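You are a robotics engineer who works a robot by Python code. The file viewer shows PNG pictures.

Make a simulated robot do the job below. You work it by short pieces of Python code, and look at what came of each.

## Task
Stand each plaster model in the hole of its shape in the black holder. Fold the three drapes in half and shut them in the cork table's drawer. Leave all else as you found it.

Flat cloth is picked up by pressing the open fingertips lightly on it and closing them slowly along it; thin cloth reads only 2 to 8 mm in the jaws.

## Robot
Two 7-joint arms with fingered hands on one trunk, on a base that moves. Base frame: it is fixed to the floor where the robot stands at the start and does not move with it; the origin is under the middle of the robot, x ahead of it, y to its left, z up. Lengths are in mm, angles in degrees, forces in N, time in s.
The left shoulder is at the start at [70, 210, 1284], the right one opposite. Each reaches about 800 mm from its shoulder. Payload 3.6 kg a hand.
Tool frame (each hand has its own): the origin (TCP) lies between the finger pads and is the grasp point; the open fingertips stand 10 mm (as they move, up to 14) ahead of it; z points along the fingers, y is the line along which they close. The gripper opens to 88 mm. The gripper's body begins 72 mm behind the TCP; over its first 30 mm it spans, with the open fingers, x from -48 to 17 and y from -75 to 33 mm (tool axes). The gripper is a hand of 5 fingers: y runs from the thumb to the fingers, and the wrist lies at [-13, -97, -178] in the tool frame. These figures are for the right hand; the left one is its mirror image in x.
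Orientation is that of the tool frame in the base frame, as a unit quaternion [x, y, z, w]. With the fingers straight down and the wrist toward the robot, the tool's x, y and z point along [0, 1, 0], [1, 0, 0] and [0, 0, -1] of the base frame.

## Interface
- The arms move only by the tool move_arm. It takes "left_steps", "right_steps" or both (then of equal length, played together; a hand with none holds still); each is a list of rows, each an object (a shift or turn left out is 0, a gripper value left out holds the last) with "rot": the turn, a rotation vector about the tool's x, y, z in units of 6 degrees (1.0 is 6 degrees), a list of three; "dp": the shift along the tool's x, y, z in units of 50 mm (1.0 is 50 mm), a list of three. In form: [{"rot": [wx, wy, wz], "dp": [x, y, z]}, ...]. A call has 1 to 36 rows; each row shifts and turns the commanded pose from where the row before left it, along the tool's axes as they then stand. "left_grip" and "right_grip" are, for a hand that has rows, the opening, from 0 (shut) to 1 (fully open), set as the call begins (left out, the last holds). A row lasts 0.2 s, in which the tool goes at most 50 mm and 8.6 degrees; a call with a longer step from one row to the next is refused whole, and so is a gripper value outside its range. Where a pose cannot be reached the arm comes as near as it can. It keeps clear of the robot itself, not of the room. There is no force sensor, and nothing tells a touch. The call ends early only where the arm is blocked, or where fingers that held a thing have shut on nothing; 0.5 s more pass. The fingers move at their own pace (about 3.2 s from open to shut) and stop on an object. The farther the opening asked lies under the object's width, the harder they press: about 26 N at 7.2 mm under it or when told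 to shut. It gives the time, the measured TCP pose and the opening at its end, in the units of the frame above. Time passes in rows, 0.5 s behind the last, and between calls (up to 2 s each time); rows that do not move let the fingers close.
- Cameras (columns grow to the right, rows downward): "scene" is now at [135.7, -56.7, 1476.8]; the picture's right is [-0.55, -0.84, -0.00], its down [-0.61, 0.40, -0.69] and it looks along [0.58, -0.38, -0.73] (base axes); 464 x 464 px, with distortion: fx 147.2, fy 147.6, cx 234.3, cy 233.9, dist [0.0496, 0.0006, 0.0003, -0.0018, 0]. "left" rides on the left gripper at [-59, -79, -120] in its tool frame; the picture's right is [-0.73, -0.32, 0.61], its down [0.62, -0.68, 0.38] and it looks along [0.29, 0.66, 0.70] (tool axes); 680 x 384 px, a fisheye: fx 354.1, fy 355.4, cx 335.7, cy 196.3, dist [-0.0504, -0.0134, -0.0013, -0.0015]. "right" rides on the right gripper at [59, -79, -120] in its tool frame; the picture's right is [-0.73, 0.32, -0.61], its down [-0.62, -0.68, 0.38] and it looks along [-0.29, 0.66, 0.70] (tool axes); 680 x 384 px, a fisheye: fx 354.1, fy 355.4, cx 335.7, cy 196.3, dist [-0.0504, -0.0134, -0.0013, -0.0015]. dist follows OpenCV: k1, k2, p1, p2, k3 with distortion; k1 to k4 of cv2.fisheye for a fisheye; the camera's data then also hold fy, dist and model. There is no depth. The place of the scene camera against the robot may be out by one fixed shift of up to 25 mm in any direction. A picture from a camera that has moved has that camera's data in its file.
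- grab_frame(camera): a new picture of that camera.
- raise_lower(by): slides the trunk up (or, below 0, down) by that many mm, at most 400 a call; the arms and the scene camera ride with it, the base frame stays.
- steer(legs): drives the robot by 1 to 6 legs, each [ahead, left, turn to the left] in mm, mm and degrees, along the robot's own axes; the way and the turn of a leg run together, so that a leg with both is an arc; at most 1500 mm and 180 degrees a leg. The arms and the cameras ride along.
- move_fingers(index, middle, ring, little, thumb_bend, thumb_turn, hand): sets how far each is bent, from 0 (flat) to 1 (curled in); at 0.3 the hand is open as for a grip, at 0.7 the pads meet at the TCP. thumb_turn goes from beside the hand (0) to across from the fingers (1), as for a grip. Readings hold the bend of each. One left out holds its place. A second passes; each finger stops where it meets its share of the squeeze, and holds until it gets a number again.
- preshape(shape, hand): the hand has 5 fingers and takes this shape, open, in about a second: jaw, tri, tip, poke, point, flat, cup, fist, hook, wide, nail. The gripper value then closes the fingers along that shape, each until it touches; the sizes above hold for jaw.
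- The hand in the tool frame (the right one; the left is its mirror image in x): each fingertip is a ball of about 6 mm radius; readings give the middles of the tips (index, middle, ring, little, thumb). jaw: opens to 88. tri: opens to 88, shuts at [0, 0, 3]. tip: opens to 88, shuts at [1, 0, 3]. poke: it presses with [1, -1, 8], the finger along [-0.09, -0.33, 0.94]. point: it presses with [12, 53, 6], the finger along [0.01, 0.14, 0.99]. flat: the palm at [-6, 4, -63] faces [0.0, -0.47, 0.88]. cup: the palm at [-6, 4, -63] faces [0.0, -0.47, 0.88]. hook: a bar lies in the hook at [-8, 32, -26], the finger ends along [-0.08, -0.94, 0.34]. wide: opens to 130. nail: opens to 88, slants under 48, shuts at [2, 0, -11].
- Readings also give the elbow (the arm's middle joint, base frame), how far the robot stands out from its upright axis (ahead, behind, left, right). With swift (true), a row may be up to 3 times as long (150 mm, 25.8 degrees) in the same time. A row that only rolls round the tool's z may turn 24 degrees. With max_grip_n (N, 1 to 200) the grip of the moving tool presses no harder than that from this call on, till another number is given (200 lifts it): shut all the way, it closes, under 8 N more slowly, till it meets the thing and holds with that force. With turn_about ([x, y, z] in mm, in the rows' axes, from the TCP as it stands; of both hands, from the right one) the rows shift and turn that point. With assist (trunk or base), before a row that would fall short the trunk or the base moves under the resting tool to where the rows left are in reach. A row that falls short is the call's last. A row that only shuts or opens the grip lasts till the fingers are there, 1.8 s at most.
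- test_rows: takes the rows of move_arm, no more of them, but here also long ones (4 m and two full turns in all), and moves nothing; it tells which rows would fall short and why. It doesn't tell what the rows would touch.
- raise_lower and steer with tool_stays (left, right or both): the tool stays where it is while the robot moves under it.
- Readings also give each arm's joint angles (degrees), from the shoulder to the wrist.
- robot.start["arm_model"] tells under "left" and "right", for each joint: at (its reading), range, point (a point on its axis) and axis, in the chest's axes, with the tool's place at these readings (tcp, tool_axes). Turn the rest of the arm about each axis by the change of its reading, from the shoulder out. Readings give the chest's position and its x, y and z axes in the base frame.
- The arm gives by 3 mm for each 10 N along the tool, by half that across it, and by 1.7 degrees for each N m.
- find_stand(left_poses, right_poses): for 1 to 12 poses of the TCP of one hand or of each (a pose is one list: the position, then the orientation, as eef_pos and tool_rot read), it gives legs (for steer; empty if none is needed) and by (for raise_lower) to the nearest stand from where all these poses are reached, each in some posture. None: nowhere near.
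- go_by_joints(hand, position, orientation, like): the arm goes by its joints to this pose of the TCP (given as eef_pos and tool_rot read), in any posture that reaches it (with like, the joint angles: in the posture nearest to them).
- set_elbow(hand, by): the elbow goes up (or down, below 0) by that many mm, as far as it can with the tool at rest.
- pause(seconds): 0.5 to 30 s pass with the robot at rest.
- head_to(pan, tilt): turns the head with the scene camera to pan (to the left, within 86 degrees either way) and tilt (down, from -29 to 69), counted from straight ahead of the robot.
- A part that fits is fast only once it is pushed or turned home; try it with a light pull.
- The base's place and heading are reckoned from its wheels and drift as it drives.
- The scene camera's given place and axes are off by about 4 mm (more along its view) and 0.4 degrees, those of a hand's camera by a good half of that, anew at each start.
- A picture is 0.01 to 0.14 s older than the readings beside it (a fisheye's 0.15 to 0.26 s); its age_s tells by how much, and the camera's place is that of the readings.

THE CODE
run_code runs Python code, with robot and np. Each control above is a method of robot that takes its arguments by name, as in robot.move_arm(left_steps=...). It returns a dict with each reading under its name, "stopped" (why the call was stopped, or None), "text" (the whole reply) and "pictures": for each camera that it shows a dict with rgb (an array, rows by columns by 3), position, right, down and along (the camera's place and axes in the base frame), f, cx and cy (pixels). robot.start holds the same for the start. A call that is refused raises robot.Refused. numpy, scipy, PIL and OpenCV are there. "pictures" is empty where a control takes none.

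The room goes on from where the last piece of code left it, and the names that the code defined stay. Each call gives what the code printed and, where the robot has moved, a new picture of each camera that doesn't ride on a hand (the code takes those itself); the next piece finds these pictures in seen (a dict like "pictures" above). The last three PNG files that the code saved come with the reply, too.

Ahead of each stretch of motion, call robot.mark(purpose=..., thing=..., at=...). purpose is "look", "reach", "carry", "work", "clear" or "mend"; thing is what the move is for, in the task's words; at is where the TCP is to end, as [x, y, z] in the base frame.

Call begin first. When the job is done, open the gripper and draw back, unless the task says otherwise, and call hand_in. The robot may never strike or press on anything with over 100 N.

Request:
begin()

```text
The code runs in /workdir/runs/start0.
t: 0.0
left_eef_pos: [564.0, -75.0, 1133.6]
left_tool_rot: [0.706, 0.708, 0.0, 0.0]
left_grip_width: 87.6
left_shape: jaw
left_bend: [0.3, 0.3, 0.3, 0.3, 0.3, 0.97]
left_fingertips: [[-5.0, 48.6, 1.4], [9.2, 50.4, 2.7], [22.7, 50.0, -0.3], [35.7, 47.7, -16.3], [-0.6, -50.0, 1.7]]
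left_joint angles: [111.0, 3.9, -111.2, 85.4, -105.5, 67.3, -92.2]
left_elbow: [361.0, 204.0, 1385.0]
right_eef_pos: [391.4, -411.7, 820.5]
right_tool_rot: [0.706, 0.708, 0.001, -0.002]
right_grip_width: 87.6
right_shape: jaw
right_bend: [0.3, 0.3, 0.3, 0.3, 0.3, 0.97]
right_fingertips: [[5.1, 49.1, 2.1], [-9.2, 50.3, 3.2], [-23.7, 50.4, 0.3], [-35.7, 48.6, -16.4], [-0.5, -50.0, 1.6]]
right_joint angles: [-9.6, 74.2, -33.5, 102.7, 20.8, -25.0, 57.7]
right_elbow: [77.0, -501.0, 1183.0]
trunk travel left (down, up): [-820.0, 120.0]
robot x, y, heading: [2.5, 0.9, 0.1]
stands out: [630.0, 270.0, 270.0, 570.0]
chest position: [3.1, -2.3, 1284.3]
chest axes: [[1.0, 0.0, -0.0024], [0.0, 1.0, 0.0018], [0.0024, -0.0018, 1.0]]
head pan, tilt: [-33.3, 46.3]
at 0 s; pictures: scene
```

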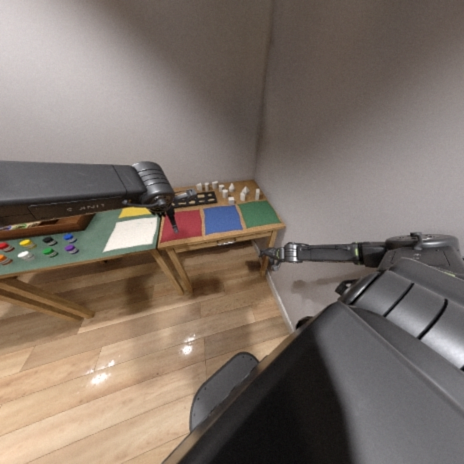

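```python
import numpy as np, cv2
from PIL import Image
print(robot.start.keys())
for k,v in robot.start.items():
    if k not in('pictures','text'): print(k,v)
p=robot.start['pictures']['scene']
print({k:v for k,v in p.items() if k!='rgb'})
im=Image.fromarray(p['rgb'])
im.crop((100,150,320,320)).resize((1320,1020),Image.BICUBIC).save('a.png')
l=robot.grab_frame(camera='left'); r=robot.grab_frame(camera='right')
print(l.keys()); print(l['text'])
Image.fromarray(l['pictures']['left']['rgb']).save('l.png')
Image.fromarray(r['pictures']['right']['rgb']).save('r.png')
print([x for x in dir(robot) if not x.startswith('_')])
```

```text
dict_keys(['stopped', 'text', 't', 'left_eef_pos', 'left_tool_rot', 'left_grip_width', 'left_shape', 'left_bend', 'left_fingertips', 'left_joint angles', 'left_elbow', 'right_eef_pos', 'right_tool_rot', 'right_grip_width', 'right_shape', 'right_bend', 'right_fingertips', 'right_joint angles', 'right_elbow', 'trunk travel left (down, up)', 'robot x, y, heading', 'stands out', 'chest position', 'chest axes', 'head pan, tilt', 'pictures', 'arm_model'])
stopped None
t 0.0
left_eef_pos [564.0, -75.0, 1133.6]
left_tool_rot [0.706, 0.708, 0.0, 0.0]
left_grip_width 87.6
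left_shape jaw
left_bend [0.3, 0.3, 0.3, 0.3, 0.3, 0.97]
left_fingertips [[-5.0, 48.6, 1.4], [9.2, 50.4, 2.7], [22.7, 50.0, -0.3], [35.7, 47.7, -16.3], [-0.6, -50.0, 1.7]]
left_joint angles [111.0, 3.9, -111.2, 85.4, -105.5, 67.3, -92.2]
left_elbow [361.0, 204.0, 1385.0]
right_eef_pos [391.4, -411.7, 820.5]
right_tool_rot [0.706, 0.708, 0.001, -0.002]
right_grip_width 87.6
right_shape jaw
right_bend [0.3, 0.3, 0.3, 0.3, 0.3, 0.97]
right_fingertips [[5.1, 49.1, 2.1], [-9.2, 50.3, 3.2], [-23.7, 50.4, 0.3], [-35.7, 48.6, -16.4], [-0.5, -50.0, 1.6]]
right_joint angles [-9.6, 74.2, -33.5, 102.7, 20.8, -25.0, 57.7]
right_elbow [77.0, -501.0, 1183.0]
trunk travel left (down, up) [-820.0, 120.0]
robot x, y, heading [2.5, 0.9, 0.1]
stands out [630.0, 270.0, 270.0, 570.0]
chest position [3.1, -2.3, 1284.3]
chest axes [[1.0, 0.0, -0.0024], [0.0, 1.0, 0.0018], [0.0024, -0.0018, 1.0]]
head pan, tilt [-33.3, 46.3]
arm_model {'left': {'at': [110.98, 3.89, -111.18, 85.45, -105.54, 67.33, -92.17], 'range': [[-66.0, 170.0], [-23.0, 147.0], [-147.0, 147.0], [2.0, 144.0], [-164.0, 164.0], [-81.0, 81.0], [-172.0, 172.0]], 'point': [[66.9, 144.7, 0.0], [67.0, 212.6, -0.1], [152.6, 218.9, 33.0], [358.0, 206.5, 101.0], [409.0, 124.7, 85.8], [461.0, -58.0, 29.8], [494.2, -58.1, -14.0]], 'axis': [[0.0, -1.0, 0.0018], [-0.3602, 0.0017, 0.9329], [-0.9307, -0.0685, -0.3592], [0.313, 0.3588, -0.8794], [-0.2624, 0.9225, 0.283], [0.7956, 0.0408, 0.6045], [-0.6051, 0.0015, 0.7962]], 'slides': [False, False, False, False, False, False, False], 'tcp': [558.6, -71.0, -147.6], 'tool_axes': [[-0.0015, 1.0, -0.0029], [1.0, 0.0015, 0.0041], [0.0041, -0.0029, -1.0]]}, 'right': {'at': [-9.57, 74.2, -33.49, 102.72, 20.85, -24.99, 57.66], 'range': [[-66.0, 170.0], [-23.0, 147.0], [-147.0, 147.0], [2.0, 144.0], [-164.0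, 164.0], [-81.0, 81.0], [-172.0, 172.0]], 'point': [[66.9, -140.1, 0.6], [66.9, -208.0, 0.7], [62.8, -296.6, -23.9], [74.7, -499.0, -100.4], [145.9, -492.1, -166.8], [290.0, -421.3, -282.8], [323.2, -421.3, -326.6]], 'axis': [[0.0, -1.0, 0.0018], [-0.9865, 0.0003, 0.1638], [-0.0446, -0.9627, -0.2669], [0.6758, -0.2259, 0.7016], [0.7275, 0.3573, -0.5857], [0.6737, -0.5336, 0.5113], [0.6046, 0.0001, -0.7966]], 'slides': [False, False, False, False, False, False, False], 'tcp': [387.5, -408.7, -460.3], 'tool_axes': [[-0.0012, 1.0, -0.0008], [1.0, 0.0012, 0.0034], [0.0034, -0.0008, -1.0]]}}
{'position': array([ 135.7,  -56.7, 1476.8]), 'right': array([-5.495e-01, -8.355e-01, -2.000e-04]), 'down': array([-0.606 ,  0.3988, -0.6883]), 'along': array([ 0.5751, -0.3781, -0.7255]), 'f': 147.2, 'cx': 234.3, 'cy': 233.9, 'fy': 147.6, 'dist': array([ 0.0496,  0.0006,  0.0003, -0.0018,  0.    ]), 'model': 'radial', 'age_s': 0.032}
dict_keys(['stopped', 'text', 'taken', 'pictures'])
taken
['Refused', 'start']
at 0 s; pictures: a.png, l.png, r.png
```

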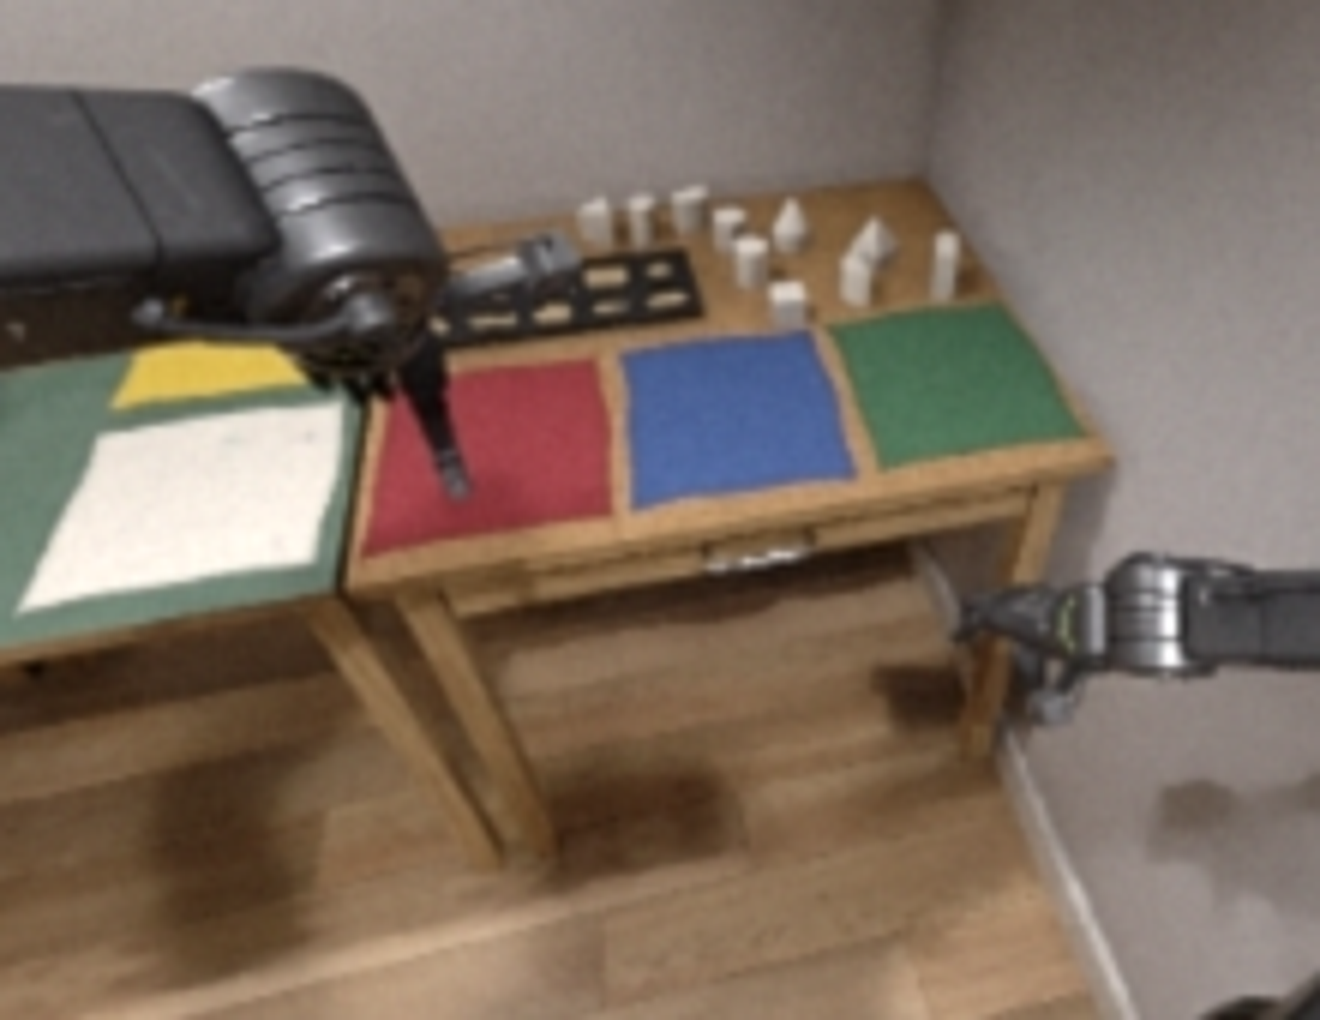

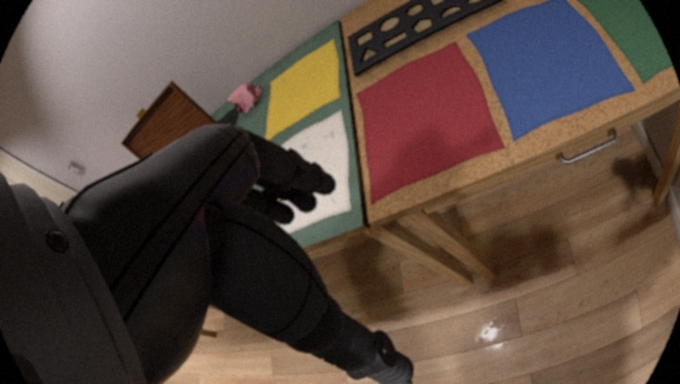

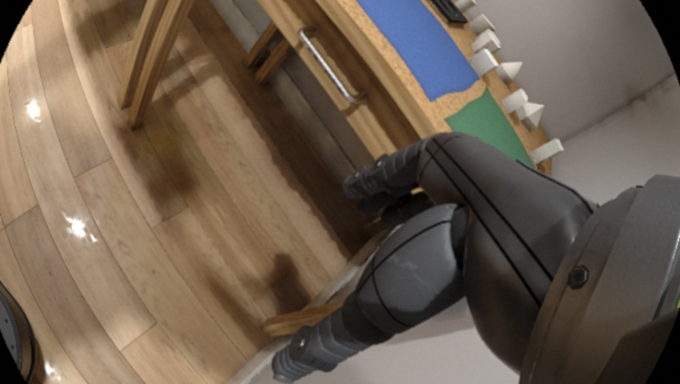

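```python
from scipy.spatial.transform import Rotation as Rot
from scipy.optimize import least_squares
import pickle, os
np.set_printoptions(precision=1, suppress=True, linewidth=160)
def camR(p): return np.stack([p['right'],p['down'],p['along']],1).astype(float)
def Kmat(p): return np.array([[p['f'],0,p['cx']],[0,p['fy'],p['cy']],[0,0,1.]])
def rays(p,uv):
    uv=np.asarray(uv,float).reshape(-1,2)
    x=(uv[:,0]-p['cx'])/p['f']; y=(uv[:,1]-p['cy'])/p['fy']
    if p['model']=='radial':
        n=cv2.undistortPointsIter(uv.reshape(-1,1,2),Kmat(p),np.array(p['dist'],float),None,None,(3,100,1e-10)).reshape(-1,2)
        d=np.c_[n,np.ones(len(n))]
    else:
        k=p['dist']; td=np.hypot(x,y); t=td.copy()
        for i in range(20):
            f=t*(1+k[0]*t**2+k[1]*t**4+k[2]*t**6+k[3]*t**8)-td
            df=1+3*k[0]*t**2+5*k[1]*t**4+7*k[2]*t**6+9*k[3]*t**8
            t=t-f/np.maximum(df,0.05)
        s=np.sin(t)/np.maximum(td,1e-9)
        d=np.c_[x*s,y*s,np.cos(t)]
    d=d@camR(p).T
    return d/np.linalg.norm(d,axis=1,keepdims=True)
def proj(p,P):
    P=np.asarray(P,float).reshape(-1,3)
    c=(P-p['position'])@camR(p); k=p['dist']
    if p['model']=='radial':
        z=np.maximum(c[:,2],1e-3); x=c[:,0]/z;y=c[:,1]/z; r2=x*x+y*y
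        g=1+k[0]*r2+k[1]*r2**2+k[4]*r2**3
        xd=x*g+2*k[2]*x*y+k[3]*(r2+2*x*x); yd=y*g+k[2]*(r2+2*y*y)+2*k[3]*x*y
    else:
        r=np.hypot(c[:,0],c[:,1]); t=np.arctan2(r,c[:,2]); t=np.minimum(t,1.4)
        td=t*(1+k[0]*t**2+k[1]*t**4+k[2]*t**6+k[3]*t**8)
        xd=c[:,0]/np.maximum(r,1e-9)*td; yd=c[:,1]/np.maximum(r,1e-9)*td
    return np.c_[xd*p['f']+p['cx'],yd*p['fy']+p['cy']]
def onz(p,uv,z):
    d=rays(p,uv); t=(z-p['position'][2])/d[:,2]
    return p['position']+d*t[:,None]
def tri(obs):
    A=np.zeros((3,3));b=np.zeros(3)
    for p,uv in obs:
        d=rays(p,uv)[0]; M=np.eye(3)-np.outer(d,d); A+=M;b+=M@p['position']
    X=np.linalg.solve(A,b)
    return X,[float(np.round(np.linalg.norm(proj(p,X)[0]-uv),1)) for p,uv in obs]
def ortho(p,x0,x1,y0,y1,z,res=1.0):
    # top view, x up, y left
    xs=np.arange(x1,x0,-res); ys=np.arange(y1,y0,-res)
    X,Y=np.meshgrid(xs,ys,indexing='ij')
    uv=proj(p,np.c_[X.ravel(),Y.ravel(),np.full(X.size,z)]).astype(np.float32)
    return cv2.remap(p['rgb'],uv[:,0].reshape(X.shape),uv[:,1].reshape(X.shape),cv2.INTER_CUBIC)
def grid(im,x0,x1,y0,y1,res,step=100):
    im=np.ascontiguousarray(im.copy())
    for x in np.arange(np.ceil(x0/step)*step,x1,step):
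        v=int(round((x1-x)/res)); cv2.line(im,(0,v),(12,v),(0,255,255),1); cv2.putText(im,str(int(x)),(14,v+4),0,0.4,(0,255,255),1)
        for y in np.arange(np.ceil(y0/step)*step,y1,step):
            u=int(round((y1-y)/res)); cv2.drawMarker(im,(u,v),(0,255,255),cv2.MARKER_CROSS,5,1)
    for y in np.arange(np.ceil(y0/step)*step,y1,step):
        u=int(round((y1-y)/res)); cv2.putText(im,str(int(y)),(u-14,12),0,0.4,(0,255,255),1)
    return im
def save(im,n): Image.fromarray(np.ascontiguousarray(im)).save(n)
def zoom(p,u0,v0,u1,v1,s,n,step=None,gamma=1.0,pts=None):
    im=p['rgb'][v0:v1,u0:u1]
    im=cv2.resize(im,None,fx=s,fy=s,interpolation=cv2.INTER_CUBIC)
    if gamma!=1: im=(255*(im/255.)**gamma).astype(np.uint8)
    im=np.ascontiguousarray(im)
    step=step or 20
    for u in range((u0//step+1)*step,u1,step):
        x=int((u-u0+.5)*s); cv2.line(im,(x,0),(x,6),(0,255,255),1); cv2.putText(im,str(u),(x-12,18),0,0.4,(0,255,255),1)
    for v in range((v0//step+1)*step,v1,step):
        y=int((v-v0+.5)*s); cv2.line(im,(0,y),(6,y),(0,255,255),1); cv2.putText(im,str(v),(8,y+4),0,0.4,(0,255,255),1)
    if pts is not None:
        for q in pts: cv2.circle(im,(int((q[0]-u0+.5)*s),int((q[1]-v0+.5)*s)),2,(255,0,255),-1)
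    if n: save(im,n)
    return im
S0=robot.start['pictures']['scene']; L0=l['pictures']['left']; R0=r['pictures']['right']
print({k:v for k,v in L0.items() if k!='rgb'})
s=lambda x,y:(100+x/6-.5,150+y/6-.5)
print('blue front left',tri([(S0,s(633,510)),(L0,(514,141))]))
print('blue front right',tri([(S0,s(857,478)),(L0,(636,91)),(R0,(431,101))]))
print('blue back left',tri([(S0,s(620,353)),(L0,(468,35))]))
print('red front left',tri([(S0,s(362,556)),(L0,(371,204))]))
print('red front right',tri([(S0,s(612,515)),(L0,(504,147))]))
print('blue back right',tri([(S0,s(810,331)),(R0,(480,78))]))
print('handle l',tri([(L0,(563,162)),(R0,(300,37))]))
print('handle r',tri([(L0,(615,141)),(R0,(351,101))]))
```

```text
{'position': array([ 484.4, -134.5, 1253.6]), 'right': array([-0.3, -0.7, -0.6]), 'down': array([-0.7,  0.6, -0.4]), 'along': array([ 0.7,  0.3, -0.7]), 'f': 354.1, 'cx': 335.7, 'cy': 196.3, 'fy': 355.4, 'dist': array([-0.1, -0. , -0. , -0. ]), 'model': 'fisheye', 'age_s': 0.232}
blue front left (array([ 744.9, -240.5,  826.1]), [0.7, 3.0])
blue front right (array([ 683.3, -481.4,  782.1]), [1.3, 3.1, 3.6])
blue back left (array([ 965.9, -333.2,  841.1]), [0.7, 2.6])
red front left (array([818.9,  -7.2, 835.6]), [0.3, 1.0])
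red front right (array([ 744.9, -220.3,  831.9]), [0.5, 1.8])
blue back right (array([ 960.7, -596.2,  775. ]), [0.6, 2.5])
handle l (array([ 729.7, -310.6,  688.6]), [0.8, 1.0])
handle r (array([ 681.8, -416. ,  697.3]), [1.3, 1.9])
at 0 s; pictures: none, as the robot has not moved
```

```python
zoom(L0,330,0,680,240,3.5,'l.png')
zoom(R0,260,0,600,200,3.5,'r.png')
b=(0,1600,-1200,1000)
save(grid(ortho(S0,*b,780,2),*b,2,200),'a.png')
```

```text
at 0 s; pictures: l.png, r.png, a.png
```

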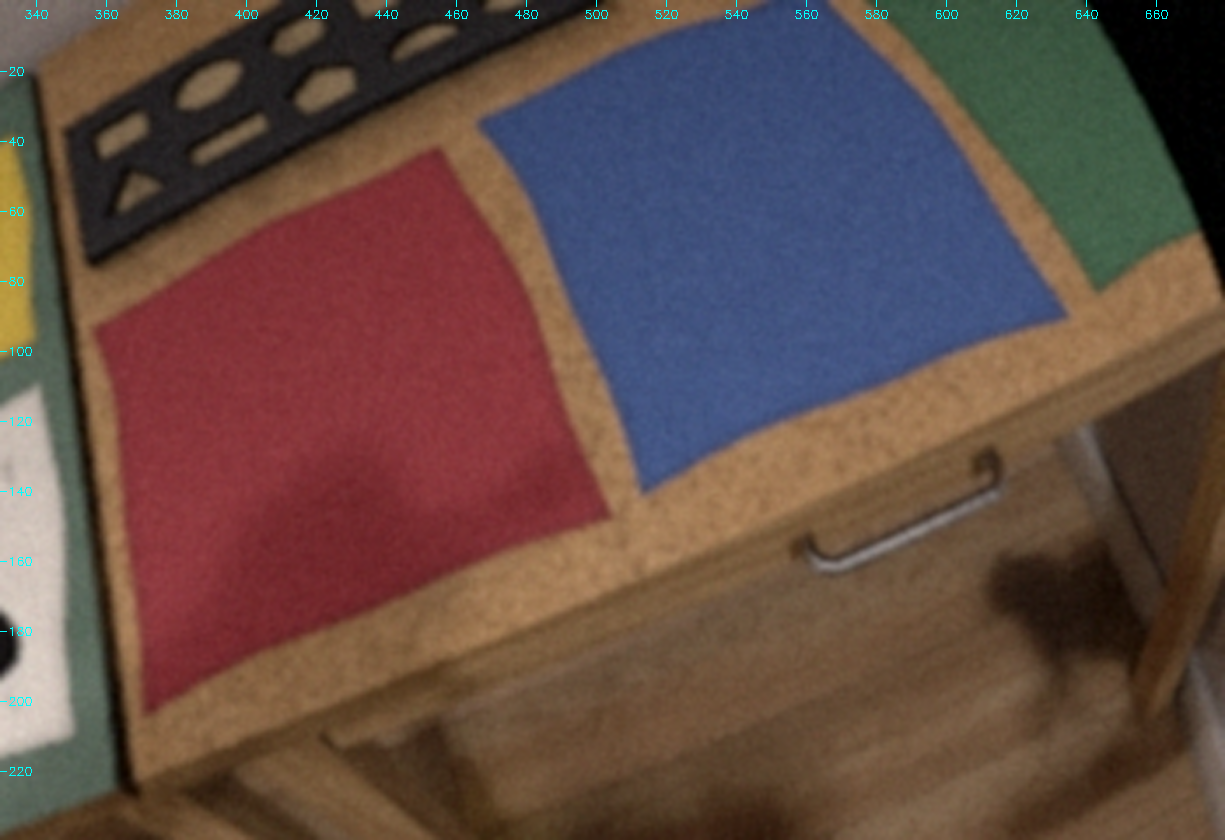

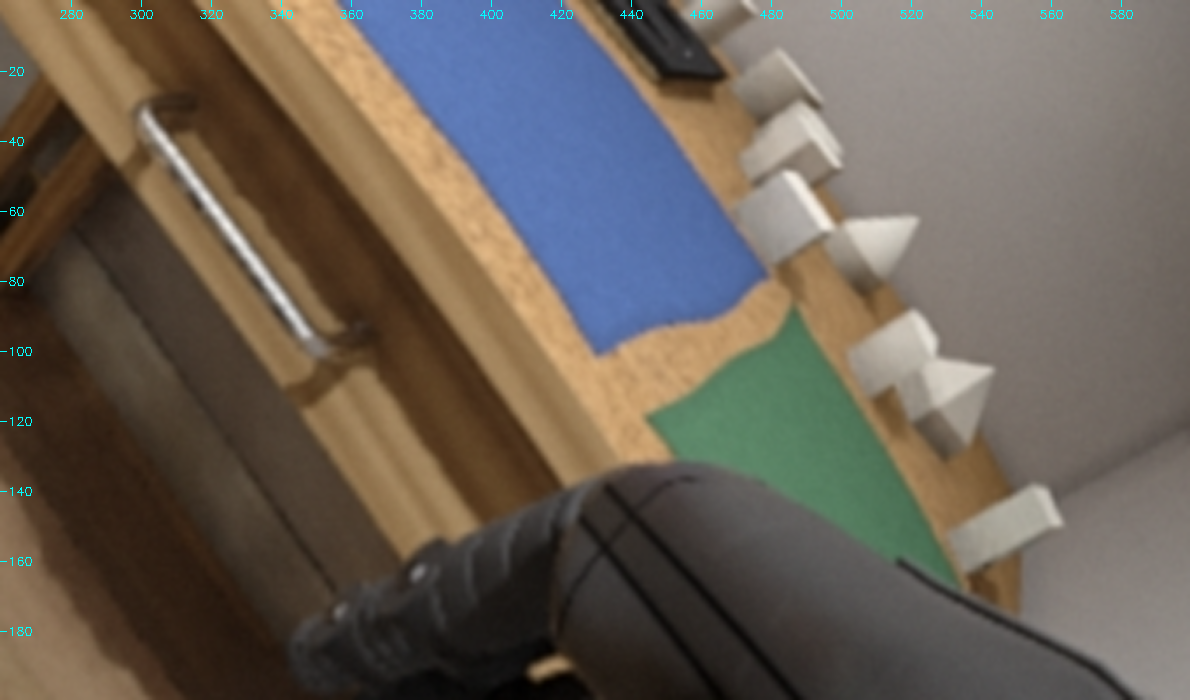

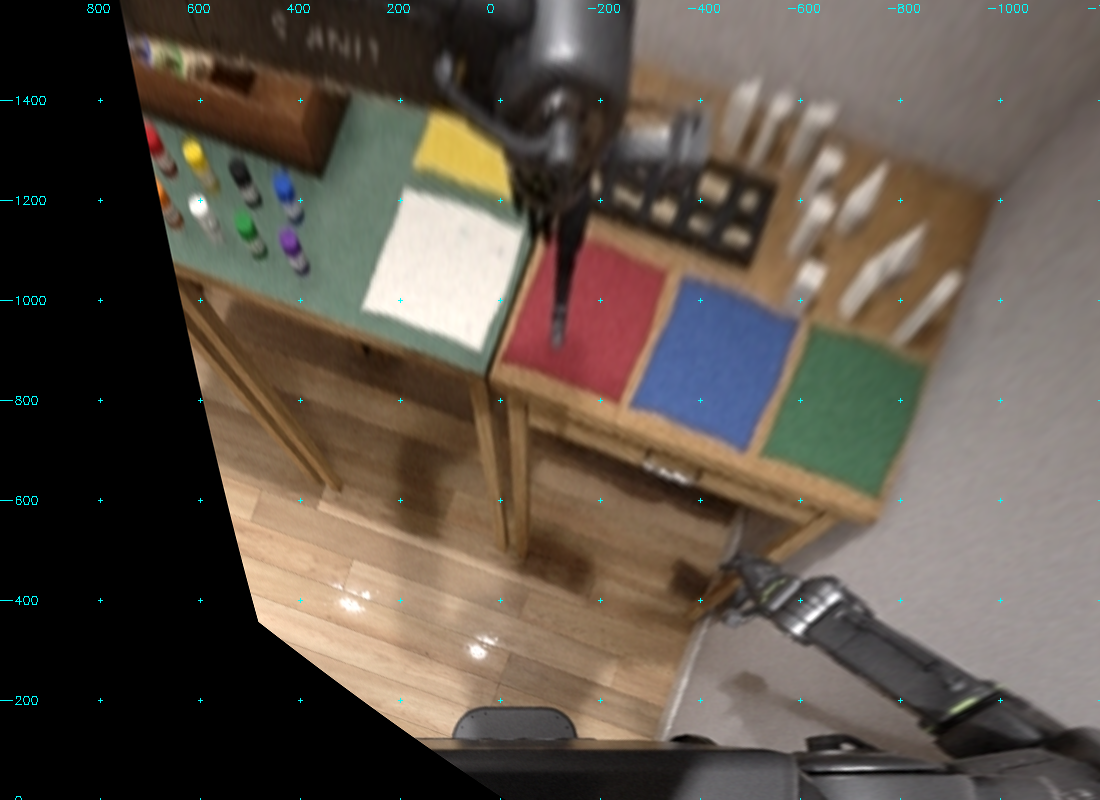

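```python
print('blue front right',tri([(L0,(635,89.5)),(R0,(430,101))]))
print('green front left',tri([(L0,(643,83)),(R0,(444,118))]))
print('handle l',tri([(L0,(564,160.5)),(R0,(300,32))]))
print('handle r',tri([(L0,(613.5,139.5)),(R0,(350,99))]))
print('handle l base',tri([(L0,(559,155)),(R0,(311,29))]))
print('handle r base',tri([(L0,(611,131)),(R0,(362,94))]))
th=np.radians(-20)
def T(P,th=th):
    P=np.atleast_2d(P); return np.c_[P[:,0]*np.cos(th)+P[:,1]*np.sin(th),-P[:,0]*np.sin(th)+P[:,1]*np.cos(th),P[:,2]]
for z in (770,780):
    print(z)
    for n,uv in dict(fl=s(350,590),fr=s(1112,456),br=s(925,180)).items(): print(n,onz(S0,uv,z),T(onz(S0,uv,z)))
    for n,uv in dict(fl=(368,222),bl=(340,20),f2=(679,88)).items(): print(n,onz(L0,uv,z),T(onz(L0,uv,z)))
# skirting board on floor
zoom(S0,230,180,400,380,6,'a.png',step=10)
b=(-600,1600,-1200,1000)
save(grid(ortho(S0,*b,0,2),*b,2,200),'b.png')
```

```text
blue front right (array([ 682.1, -480.1,  778.8]), [1.1, 1.8])
green front left (array([ 677.5, -505.8,  779.4]), [1.0, 1.6])
handle l (array([ 724.8, -308.6,  699. ]), [0.5, 0.7])
handle r (array([ 685.7, -415. ,  696.6]), [0.7, 0.9])
handle l base (array([ 739.5, -312. ,  702.9]), [2.0, 2.5])
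handle r base (array([ 697. , -420.9,  706.7]), [1.4, 2.0])
770
fl [[851.8  20.3 770. ]] [[793.4 310.4 770. ]]
fr [[ 569.7 -763.3  770. ]] [[ 796.4 -522.4  770. ]]
br [[ 1217.9 -1002.3   770. ]] [[1487.2 -525.3  770. ]]
fl [[842.6  32.1 770. ]] [[780.8 318.3 770. ]]
bl [[1491.8 -195.5  770. ]] [[1468.7  326.5  770. ]]
f2 [[ 615.5 -579.   770. ]] [[ 776.4 -333.5  770. ]]
780
fl [[841.6  19.2 780. ]] [[784.3 305.9 780. ]]
fr [[ 563.6 -753.3  780. ]] [[ 787.2 -515.1  780. ]]
br [[1202.5 -988.9  780. ]] [[1468.3 -518.   780. ]]
fl [[835.2  28.6 780. ]] [[775.  312.6 780. ]]
bl [[1471.  -194.3  780. ]] [[1448.7  320.5  780. ]]
f2 [[ 612.8 -569.8  780. ]] [[ 770.7 -325.8  780. ]]
at 0 s; pictures: a.png, b.png
```

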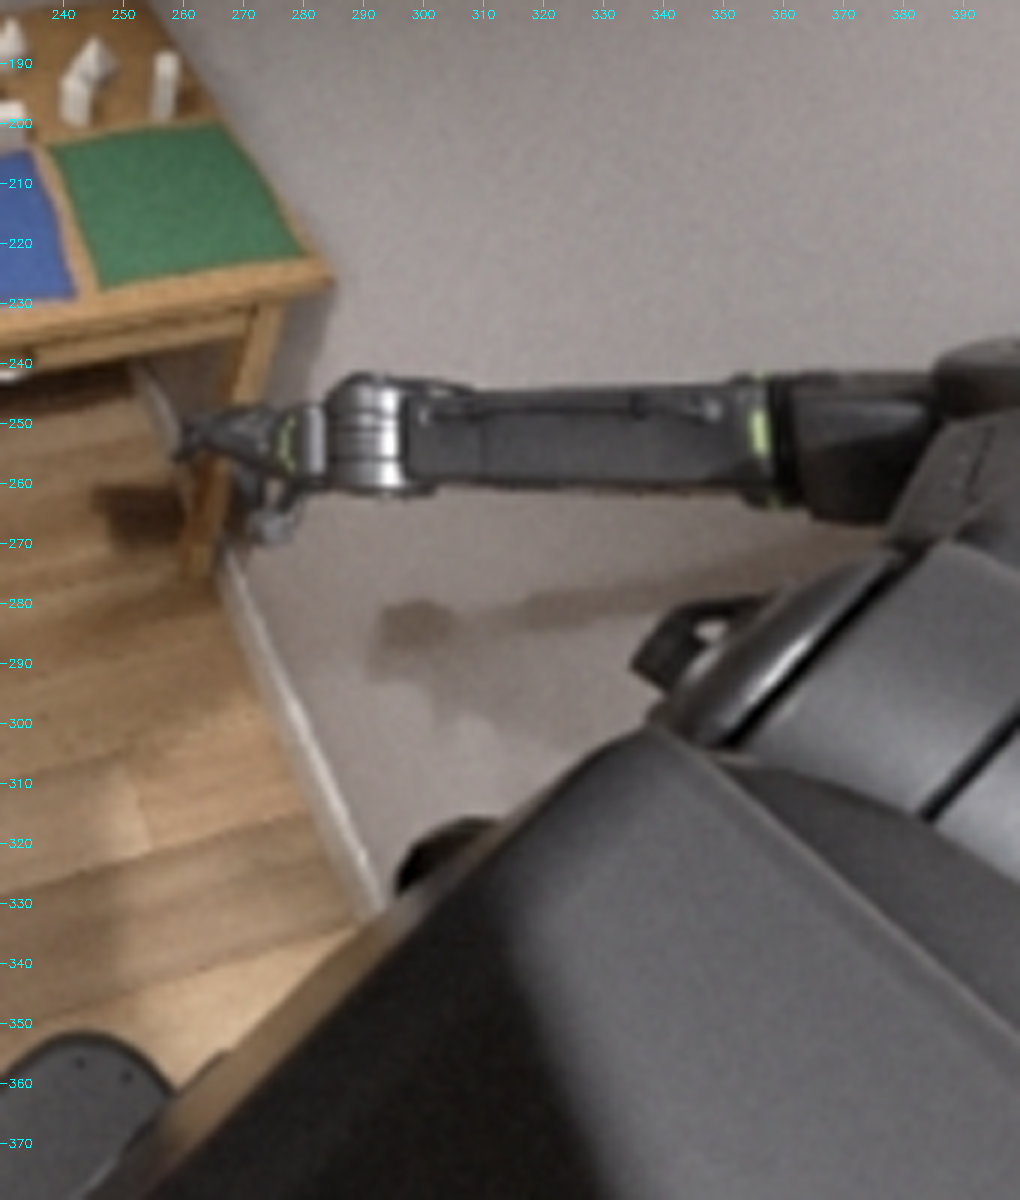

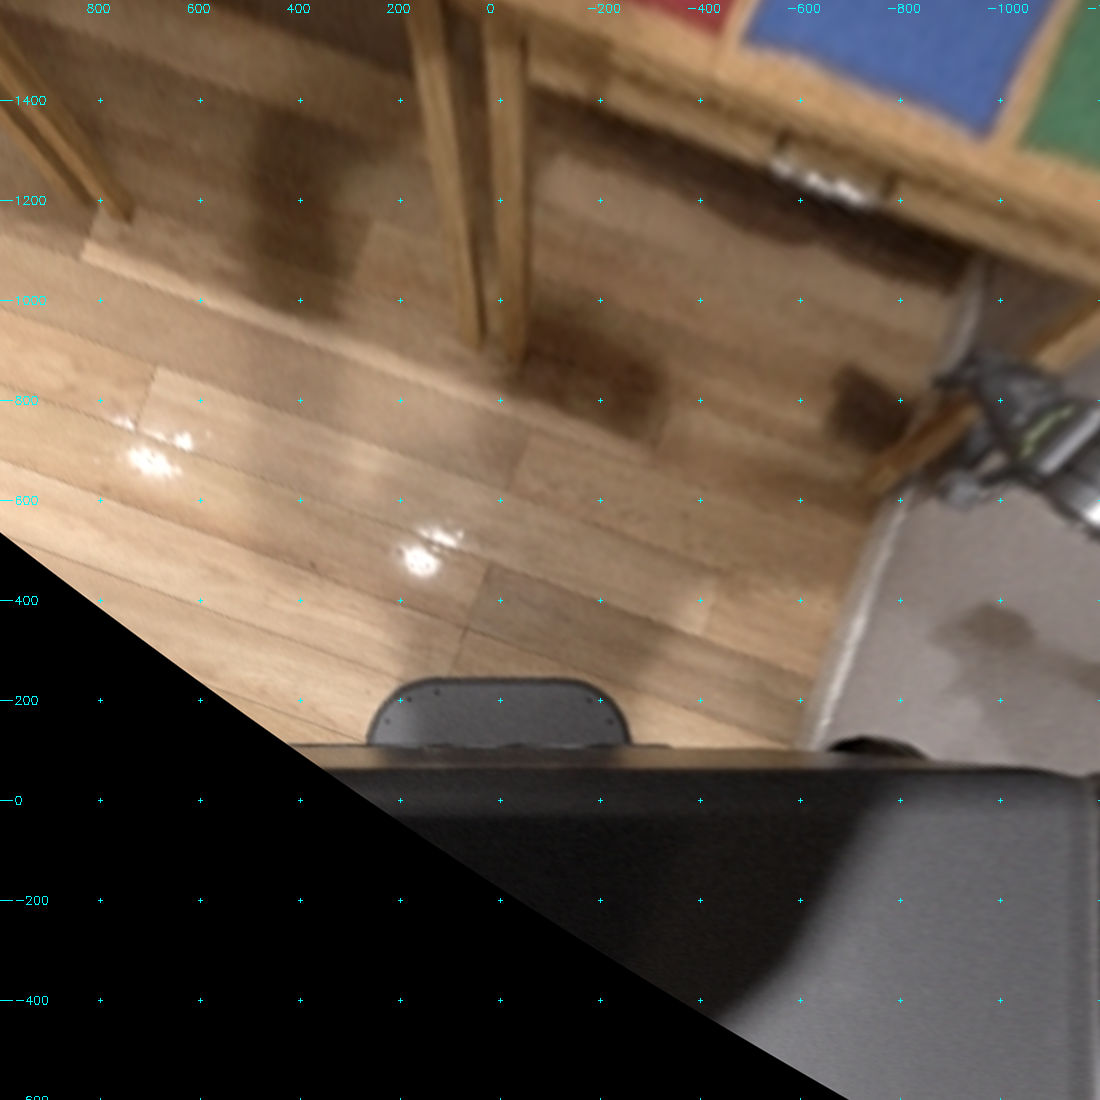

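```python
ZT=778.
RT=Rot.from_euler('z',th).as_matrix()   # table -> base
def toT(p):
    q=dict(p); 
    for k in('position','right','down','along'): q[k]=RT.T@np.array(p[k],float)
    return q
b=(700,1550,-600,400)
save(grid(ortho(toT(S0),*b,ZT,1),*b,1,100),'a.png')
save(grid(ortho(toT(L0),*b,ZT,1),*b,1,100),'b.png')
AM=robot.start['arm_model']
def fk(hand,q,full=False):
    m=AM[hand]; R=np.eye(3); t=np.zeros(3); pts=[]
    for i in range(7):
        a=np.array(m['axis'][i]); a=a/np.linalg.norm(a); p=np.array(m['point'][i])
        pts.append(R@p+t)
        Ri=Rot.from_rotvec(a*np.radians(q[i]-m['at'][i])).as_matrix()
        t=t+R@(p-Ri@p); R=R@Ri
    P=R@np.array(m['tcp'])+t; O=R@np.array(m['tool_axes']).T
    return (P,O,np.array(pts)) if full else (P,O)
for h in('left','right'):
    print(h,fk(h,[0]*7,True))
print(tri([(toT(L0),(564,160.5)),(toT(R0),(300,32))]),tri([(toT(L0),(613.5,139.5)),(toT(R0),(350,99))]))
```

```text
left (array([  39.1,  198.6, -798.5]), array([[-0. ,  0.8, -0.6],
       [ 1. , -0. , -0. ],
       [-0. , -0.6, -0.8]]), array([[  66.9,  144.7,    0. ],
       [  66.9,  212.6,   -0.2],
       [  67.2,  212.4,  -92.2],
       [  96.8,  212. , -306.9],
       [  67.9,  211.9, -400.1],
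       [  68.3,  211.5, -598.1],
       [  68.4,  211.4, -653.1]]))
right (array([  39.3, -196.7, -797.7]), array([[ 0. ,  0.8, -0.6],
       [ 1. , -0. , -0. ],
       [-0. , -0.6, -0.8]]), array([[  66.9, -140.1,    0.6],
       [  66.9, -208. ,    0.7],
       [  67.1, -208.1,  -91.3],
       [  96.8, -208.6, -306. ],
       [  67.9, -208.7, -399.2],
       [  68.4, -209. , -597.3],
       [  68.5, -209.1, -652.3]]))
(array([786.6, -42.1, 699. ]), [0.5, 0.7]) (array([ 786.3, -155.4,  696.6]), [0.7, 0.9])
at 0 s; pictures: a.png, b.png
```

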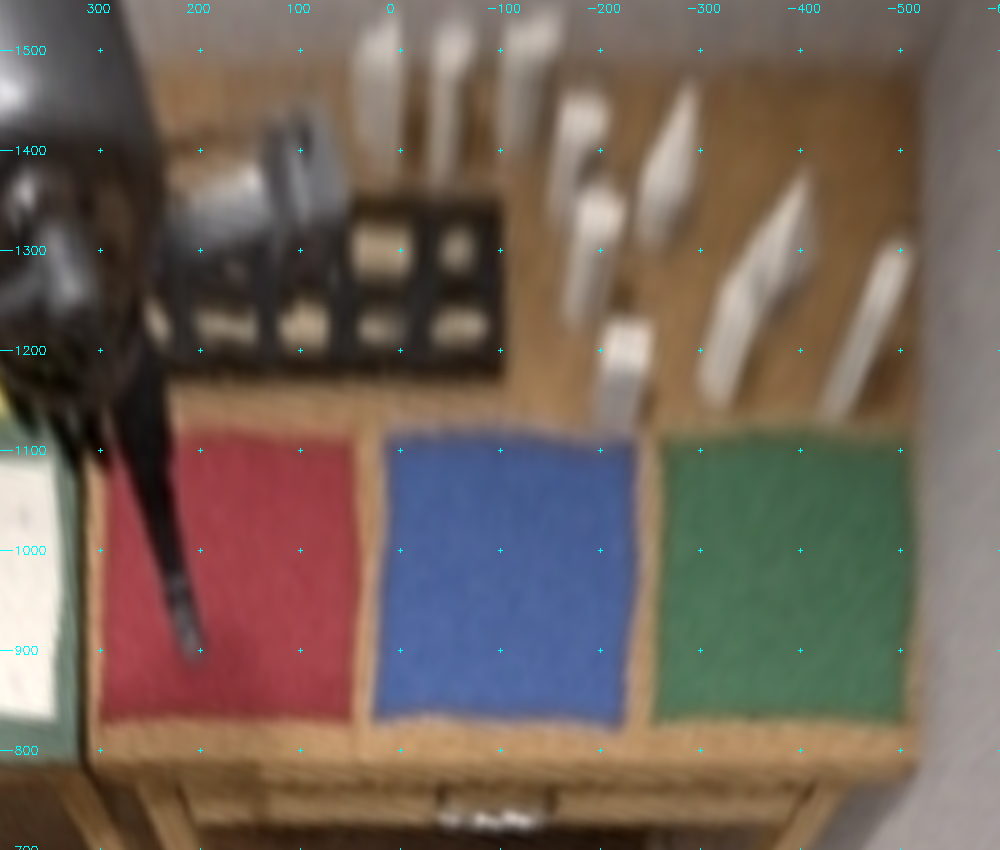

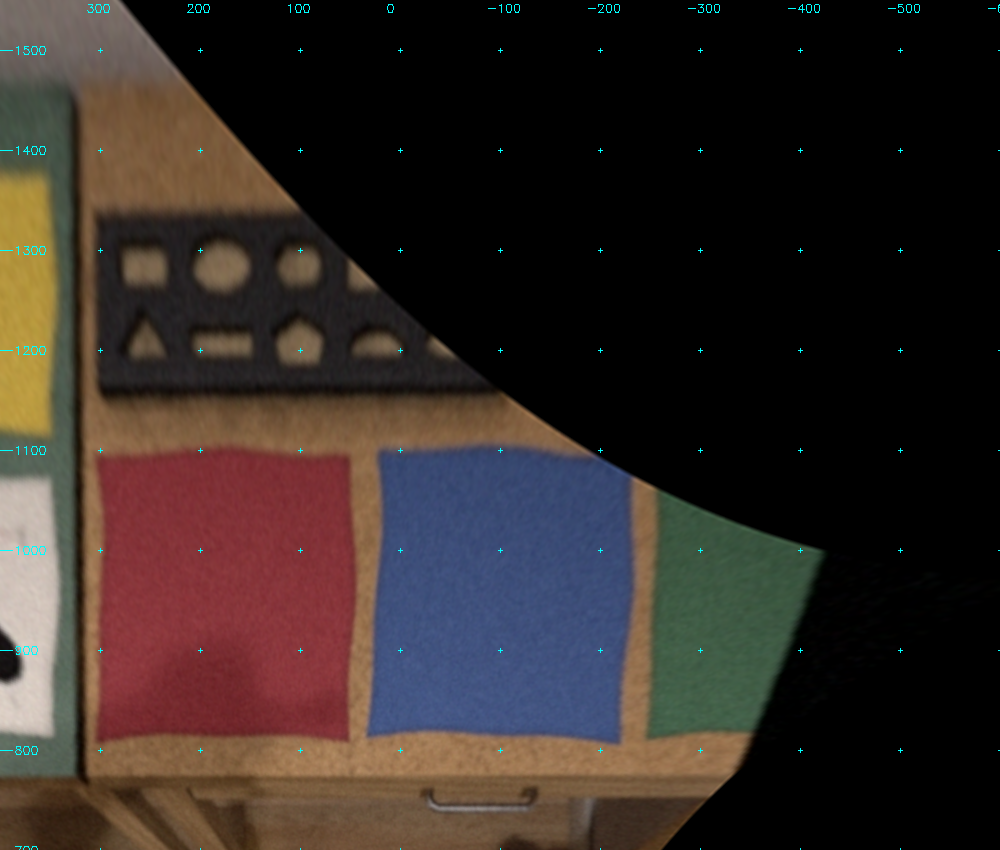

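```python
from scipy.spatial.transform import Slerp
ST={k:v for k,v in robot.start.items() if k not in('pictures',)}
def upd(r):
    for k,v in r.items():
        if k not in('pictures',): ST[k]=v
    return r
def pose(h):   # table frame
    return RT.T@np.array(ST[h+'_eef_pos'],float), RT.T@Rot.from_quat(ST[h+'_tool_rot']).as_matrix()
D0=np.array([[0,1,0],[1,0,0],[0,0,-1.]]).T
def Rz(a): return Rot.from_euler('z',a,degrees=True).as_matrix()
def Ry(a): return Rot.from_euler('y',a,degrees=True).as_matrix()
def Rx(a): return Rot.from_euler('x',a,degrees=True).as_matrix()
def down(yaw,pitch=0,roll=0):  # table frame; pitch>0: fingers lean toward tool +y ; roll about tool y
    return Rz(yaw)@D0@Rx(-pitch)@Ry(roll)
def yawof(R): return np.degrees(np.arctan2(R[1,1],R[0,1]))
def base():
    x,y,hd=ST['robot x, y, heading']; p=RT.T@np.array([x,y,0]); return np.array([p[0],p[1],hd-np.degrees(th)])
def r2t(p,b=None):
    b=base() if b is None else b
    return Rz(b[2])@np.array(p,float)+np.array([b[0],b[1],0])
def dense(P0,R0_,wps,blend):
    Ps=[np.array(P0,float)]+[np.array(w[0],float) for w in wps]; Rs=[R0_]+[w[1] for w in wps]
    n=len(Ps); sl=Slerp(np.arange(n),Rot.from_matrix(np.array(Rs)))
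    ts=np.linspace(0,n-1,200*(n-1)+1)
    P=np.stack([np.interp(ts,np.arange(n),np.array(Ps)[:,k]) for k in range(3)],1)
    for i in range(1,n-1):
        bl=wps[i-1][2] if len(wps[i-1])>2 else blend
        la=np.linalg.norm(Ps[i]-Ps[i-1]); lb=np.linalg.norm(Ps[i+1]-Ps[i])
        if bl<=0 or la<1e-6 or lb<1e-6: continue
        fa=min(bl/la,0.5); fb=min(bl/lb,0.5)
        A=Ps[i]+(Ps[i-1]-Ps[i])*fa; B=Ps[i]+(Ps[i+1]-Ps[i])*fb
        m=(ts>=i-fa)&(ts<=i+fb); t=ts[m]
        w=np.where(t<i,0.5*(t-(i-fa))/fa,0.5+0.5*(t-i)/fb)[:,None]
        P[m]=(1-w)**2*A+2*w*(1-w)*Ps[i]+w**2*B
    return ts,P,sl
def plan(P0,R0_,wps,v=40,w=7.5,blend=40,N=None,vs=None,ease=True):
    ts,P,sl=dense(P0,R0_,wps,blend); Rr=sl(ts)
    dp=np.linalg.norm(np.diff(P,axis=0),axis=1); da=np.degrees((Rr[:-1].inv()*Rr[1:]).magnitude())
    vv=np.full(len(dp),float(v)) if vs is None else np.array(vs,float)[np.minimum(ts[:-1].astype(int),len(vs)-1)]
    c=np.r_[0,np.cumsum(np.maximum(np.maximum(dp/vv,da/w),1e-9))]; L=c[-1]
    n=int(np.ceil(L+(1 if (ease and L>1.5) else 0)-1e-6)); n=max(n,1)
    if N: n=max(n,N)
    wt=np.ones(n)
    if ease and n>=3: wt[0]=wt[-1]=0.5
    cc=np.cumsum(wt)/wt.sum()*L; tt=np.clip(np.interp(cc,c,ts),0,ts[-1])
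    Pk=np.stack([np.interp(tt,ts,P[:,k]) for k in range(3)],1); Rk=sl(tt).as_matrix()
    return list(zip(Pk,Rk))
def torows(P0,R0_,seq):
    rows=[];p,R=np.array(P0,float),R0_
    for q,Q in seq:
        rows.append({'dp':[float(x) for x in R.T@(q-p)/50],'rot':[float(x) for x in np.degrees(Rot.from_matrix(R.T@Q).as_rotvec())/6]}); p,R=q,Q
    return rows
def mkrows(left=None,right=None,pre=0,post=0,**kw):
    W={h:w for h,w in(('left',left),('right',right)) if w is not None}
    n=max(len(plan(*pose(h),W[h],**kw)) for h in W); kw=dict(kw); kw['N']=n
    Z={'dp':[0,0,0],'rot':[0,0,0]}
    return {h+'_steps':[Z]*pre+torows(*pose(h),plan(*pose(h),W[h],**kw))+[Z]*post for h in W}
def show(hs=('left','right')):
    for h in hs:
        p,R=pose(h); print(h,p,'yaw %.1f'%yawof(R),'z',np.round(R[:,2],3).tolist(),'grip',ST[h+'_grip_width'],'elbow',RT.T@np.array(ST[h+'_elbow']),'q',ST[h+'_joint angles'])
    print('t',ST['t'],'base',base(),'chest z',ST['chest position'][2],'out',ST['stands out'])
def go(left=None,right=None,lg=None,rg=None,extra=None,quiet=False,**kw):
    a=mkrows(left,right,**kw)
    if lg is not None: a['left_grip']=float(lg)
    if rg is not None: a['right_grip']=float(rg)
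    if extra: a.update(extra)
    r=upd(robot.move_arm(**a))
    if r['stopped']: print('STOPPED',r['stopped'])
    for h,w in(('left',left),('right',right)):
        if w is not None and not quiet:
            p,R=pose(h); print(h,'err',p-np.array(w[-1][0]),'ang %.2f'%np.degrees(Rot.from_matrix(R.T@w[-1][1]).magnitude()),'grip',ST[h+'_grip_width'],'t',ST['t'])
    return r
def test(left=None,right=None,**kw):
    a=mkrows(left,right,**kw); print('rows',len(list(a.values())[0])); r=robot.test_rows(**a); print(r['text']); return r
def mark(purpose,thing,at): robot.mark(purpose=purpose,thing=thing,at=[float(round(x,1)) for x in RT@np.array(at,float)])
PICS=[]
def grab(c):
    p=toT(robot.grab_frame(camera=c)['pictures'][c]); p['cam']=c; p['t']=ST['t']; p['base']=base()
    if c!='scene': p['tcp']=pose(c)
    PICS.append(p); p['i']=len(PICS)-1
    return p
# camera mounts
MNT={}
for h,p in(('left',L0),('right',R0)):
    P,R=pose(h); q=toT(p); MNT[h]=(R.T@(q['position']-P),R.T@camR(q)); print(h,MNT[h][0],np.round(MNT[h][1],4).tolist())
def vcam(h,P,R):
    q=dict(L0 if h=='left' else R0); C=R@MNT[h][1]; q['position']=np.array(P)+R@MNT[h][0]; q['right'],q['down'],q['along']=C.T; return q
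mods0=np.array([(1355,10),(1355,-42),(1390,-118),(1315,-170),(1225,-180),(1125,-215),(1305,-257),(1150,-315),(1240,-350),(1130,-435)],float)
holes0=np.array([(u,v) for u in(1200,1275) for v in(255,178,100,22,-56)],float)
def preview(h,P,R,bg):
    q=vcam(h,P,R); im=bg.copy()
    for m in mods0:
        a,b_=proj(q,[[*m,ZT],[*m,ZT+60]]).astype(int); cv2.line(im,tuple(a),tuple(b_),(255,255,0),3)
    for m in holes0: cv2.circle(im,tuple(proj(q,[*m,ZT+15])[0].astype(int)),5,(0,255,0),2)
    return im
ims=[preview('right',P,down(y),R0['rgb']) for P,y in(([1040,70,1020],0),([1040,70,1020],-25),([1050,-60,1020],0),([1080,-200,1000],10))]
save(np.vstack([np.hstack(ims[:2]),np.hstack(ims[2:])]),'a.png')
show()
test(left=[(r2t([300,230,1080]),down(20-80))],right=[(r2t([280,-350,1020]),down(20-40))])
```

```text
left [ -59.3  -79.8 -120. ] [[-0.726, 0.6244, 0.2881], [-0.3242, -0.6802, 0.6574], [0.6065, 0.3838, 0.6962]]
right [  58.3  -79.4 -120.4] [[-0.7248, -0.6234, -0.2932], [0.3208, -0.6821, 0.6571], [-0.6096, 0.3822, 0.6944]]
left [ 555.6  122.4 1133.6] yaw 20.2 z [0.0, 0.0, -1.0] grip 87.6 elbow [ 269.5  315.2 1385. ] q [111.0, 3.9, -111.2, 85.4, -105.5, 67.3, -92.2]
right [ 508.6 -253.   820.5] yaw 20.2 z [-0.003, 0.003, -1.0] grip 87.6 elbow [ 243.7 -444.5 1183. ] q [-9.6, 74.2, -33.5, 102.7, 20.8, -25.0, 57.7]
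t 0.0 base [ 2.   1.7 20.1] chest z 1284.3 out [630.0, 270.0, 270.0, 570.0]
rows 12
left hand would fall short: row 9, 10, 11, 12 (row 9: joint 7 at its end (1 is at the shoulder); short by 9.0 mm and 2.0 degrees; another posture of the arm reaches the last pose; with assist the robot looks for a place from which the rows are in reach)
right hand would fall short: row 9, 10, 11, 12 (row 9: joint 4 at its end (1 is at the shoulder); short by 15.0 mm and 3.0 degrees; the last pose is in reach with the trunk moved by 100.0 mm; with assist the robot looks for a place from which the rows are in reach)
left fingertips at the last pose, as now bent (base frame): [[305.0, 184.0, 1078.0], [319.0, 185.0, 1077.0], [332.0, 188.0, 1080.0], [345.0, 192.0, 1096.0], [293.0, 282.0, 1079.0]]
right fingertips at the last pose, as now bent (base frame): [[323.0, -375.0, 1019.0], [314.0, -386.0, 1018.0], [305.0, -397.0, 1021.0], [295.0, -405.0, 1037.0], [244.0, -315.0, 1020.0]]
at 0 s; pictures: scene, a.png
```

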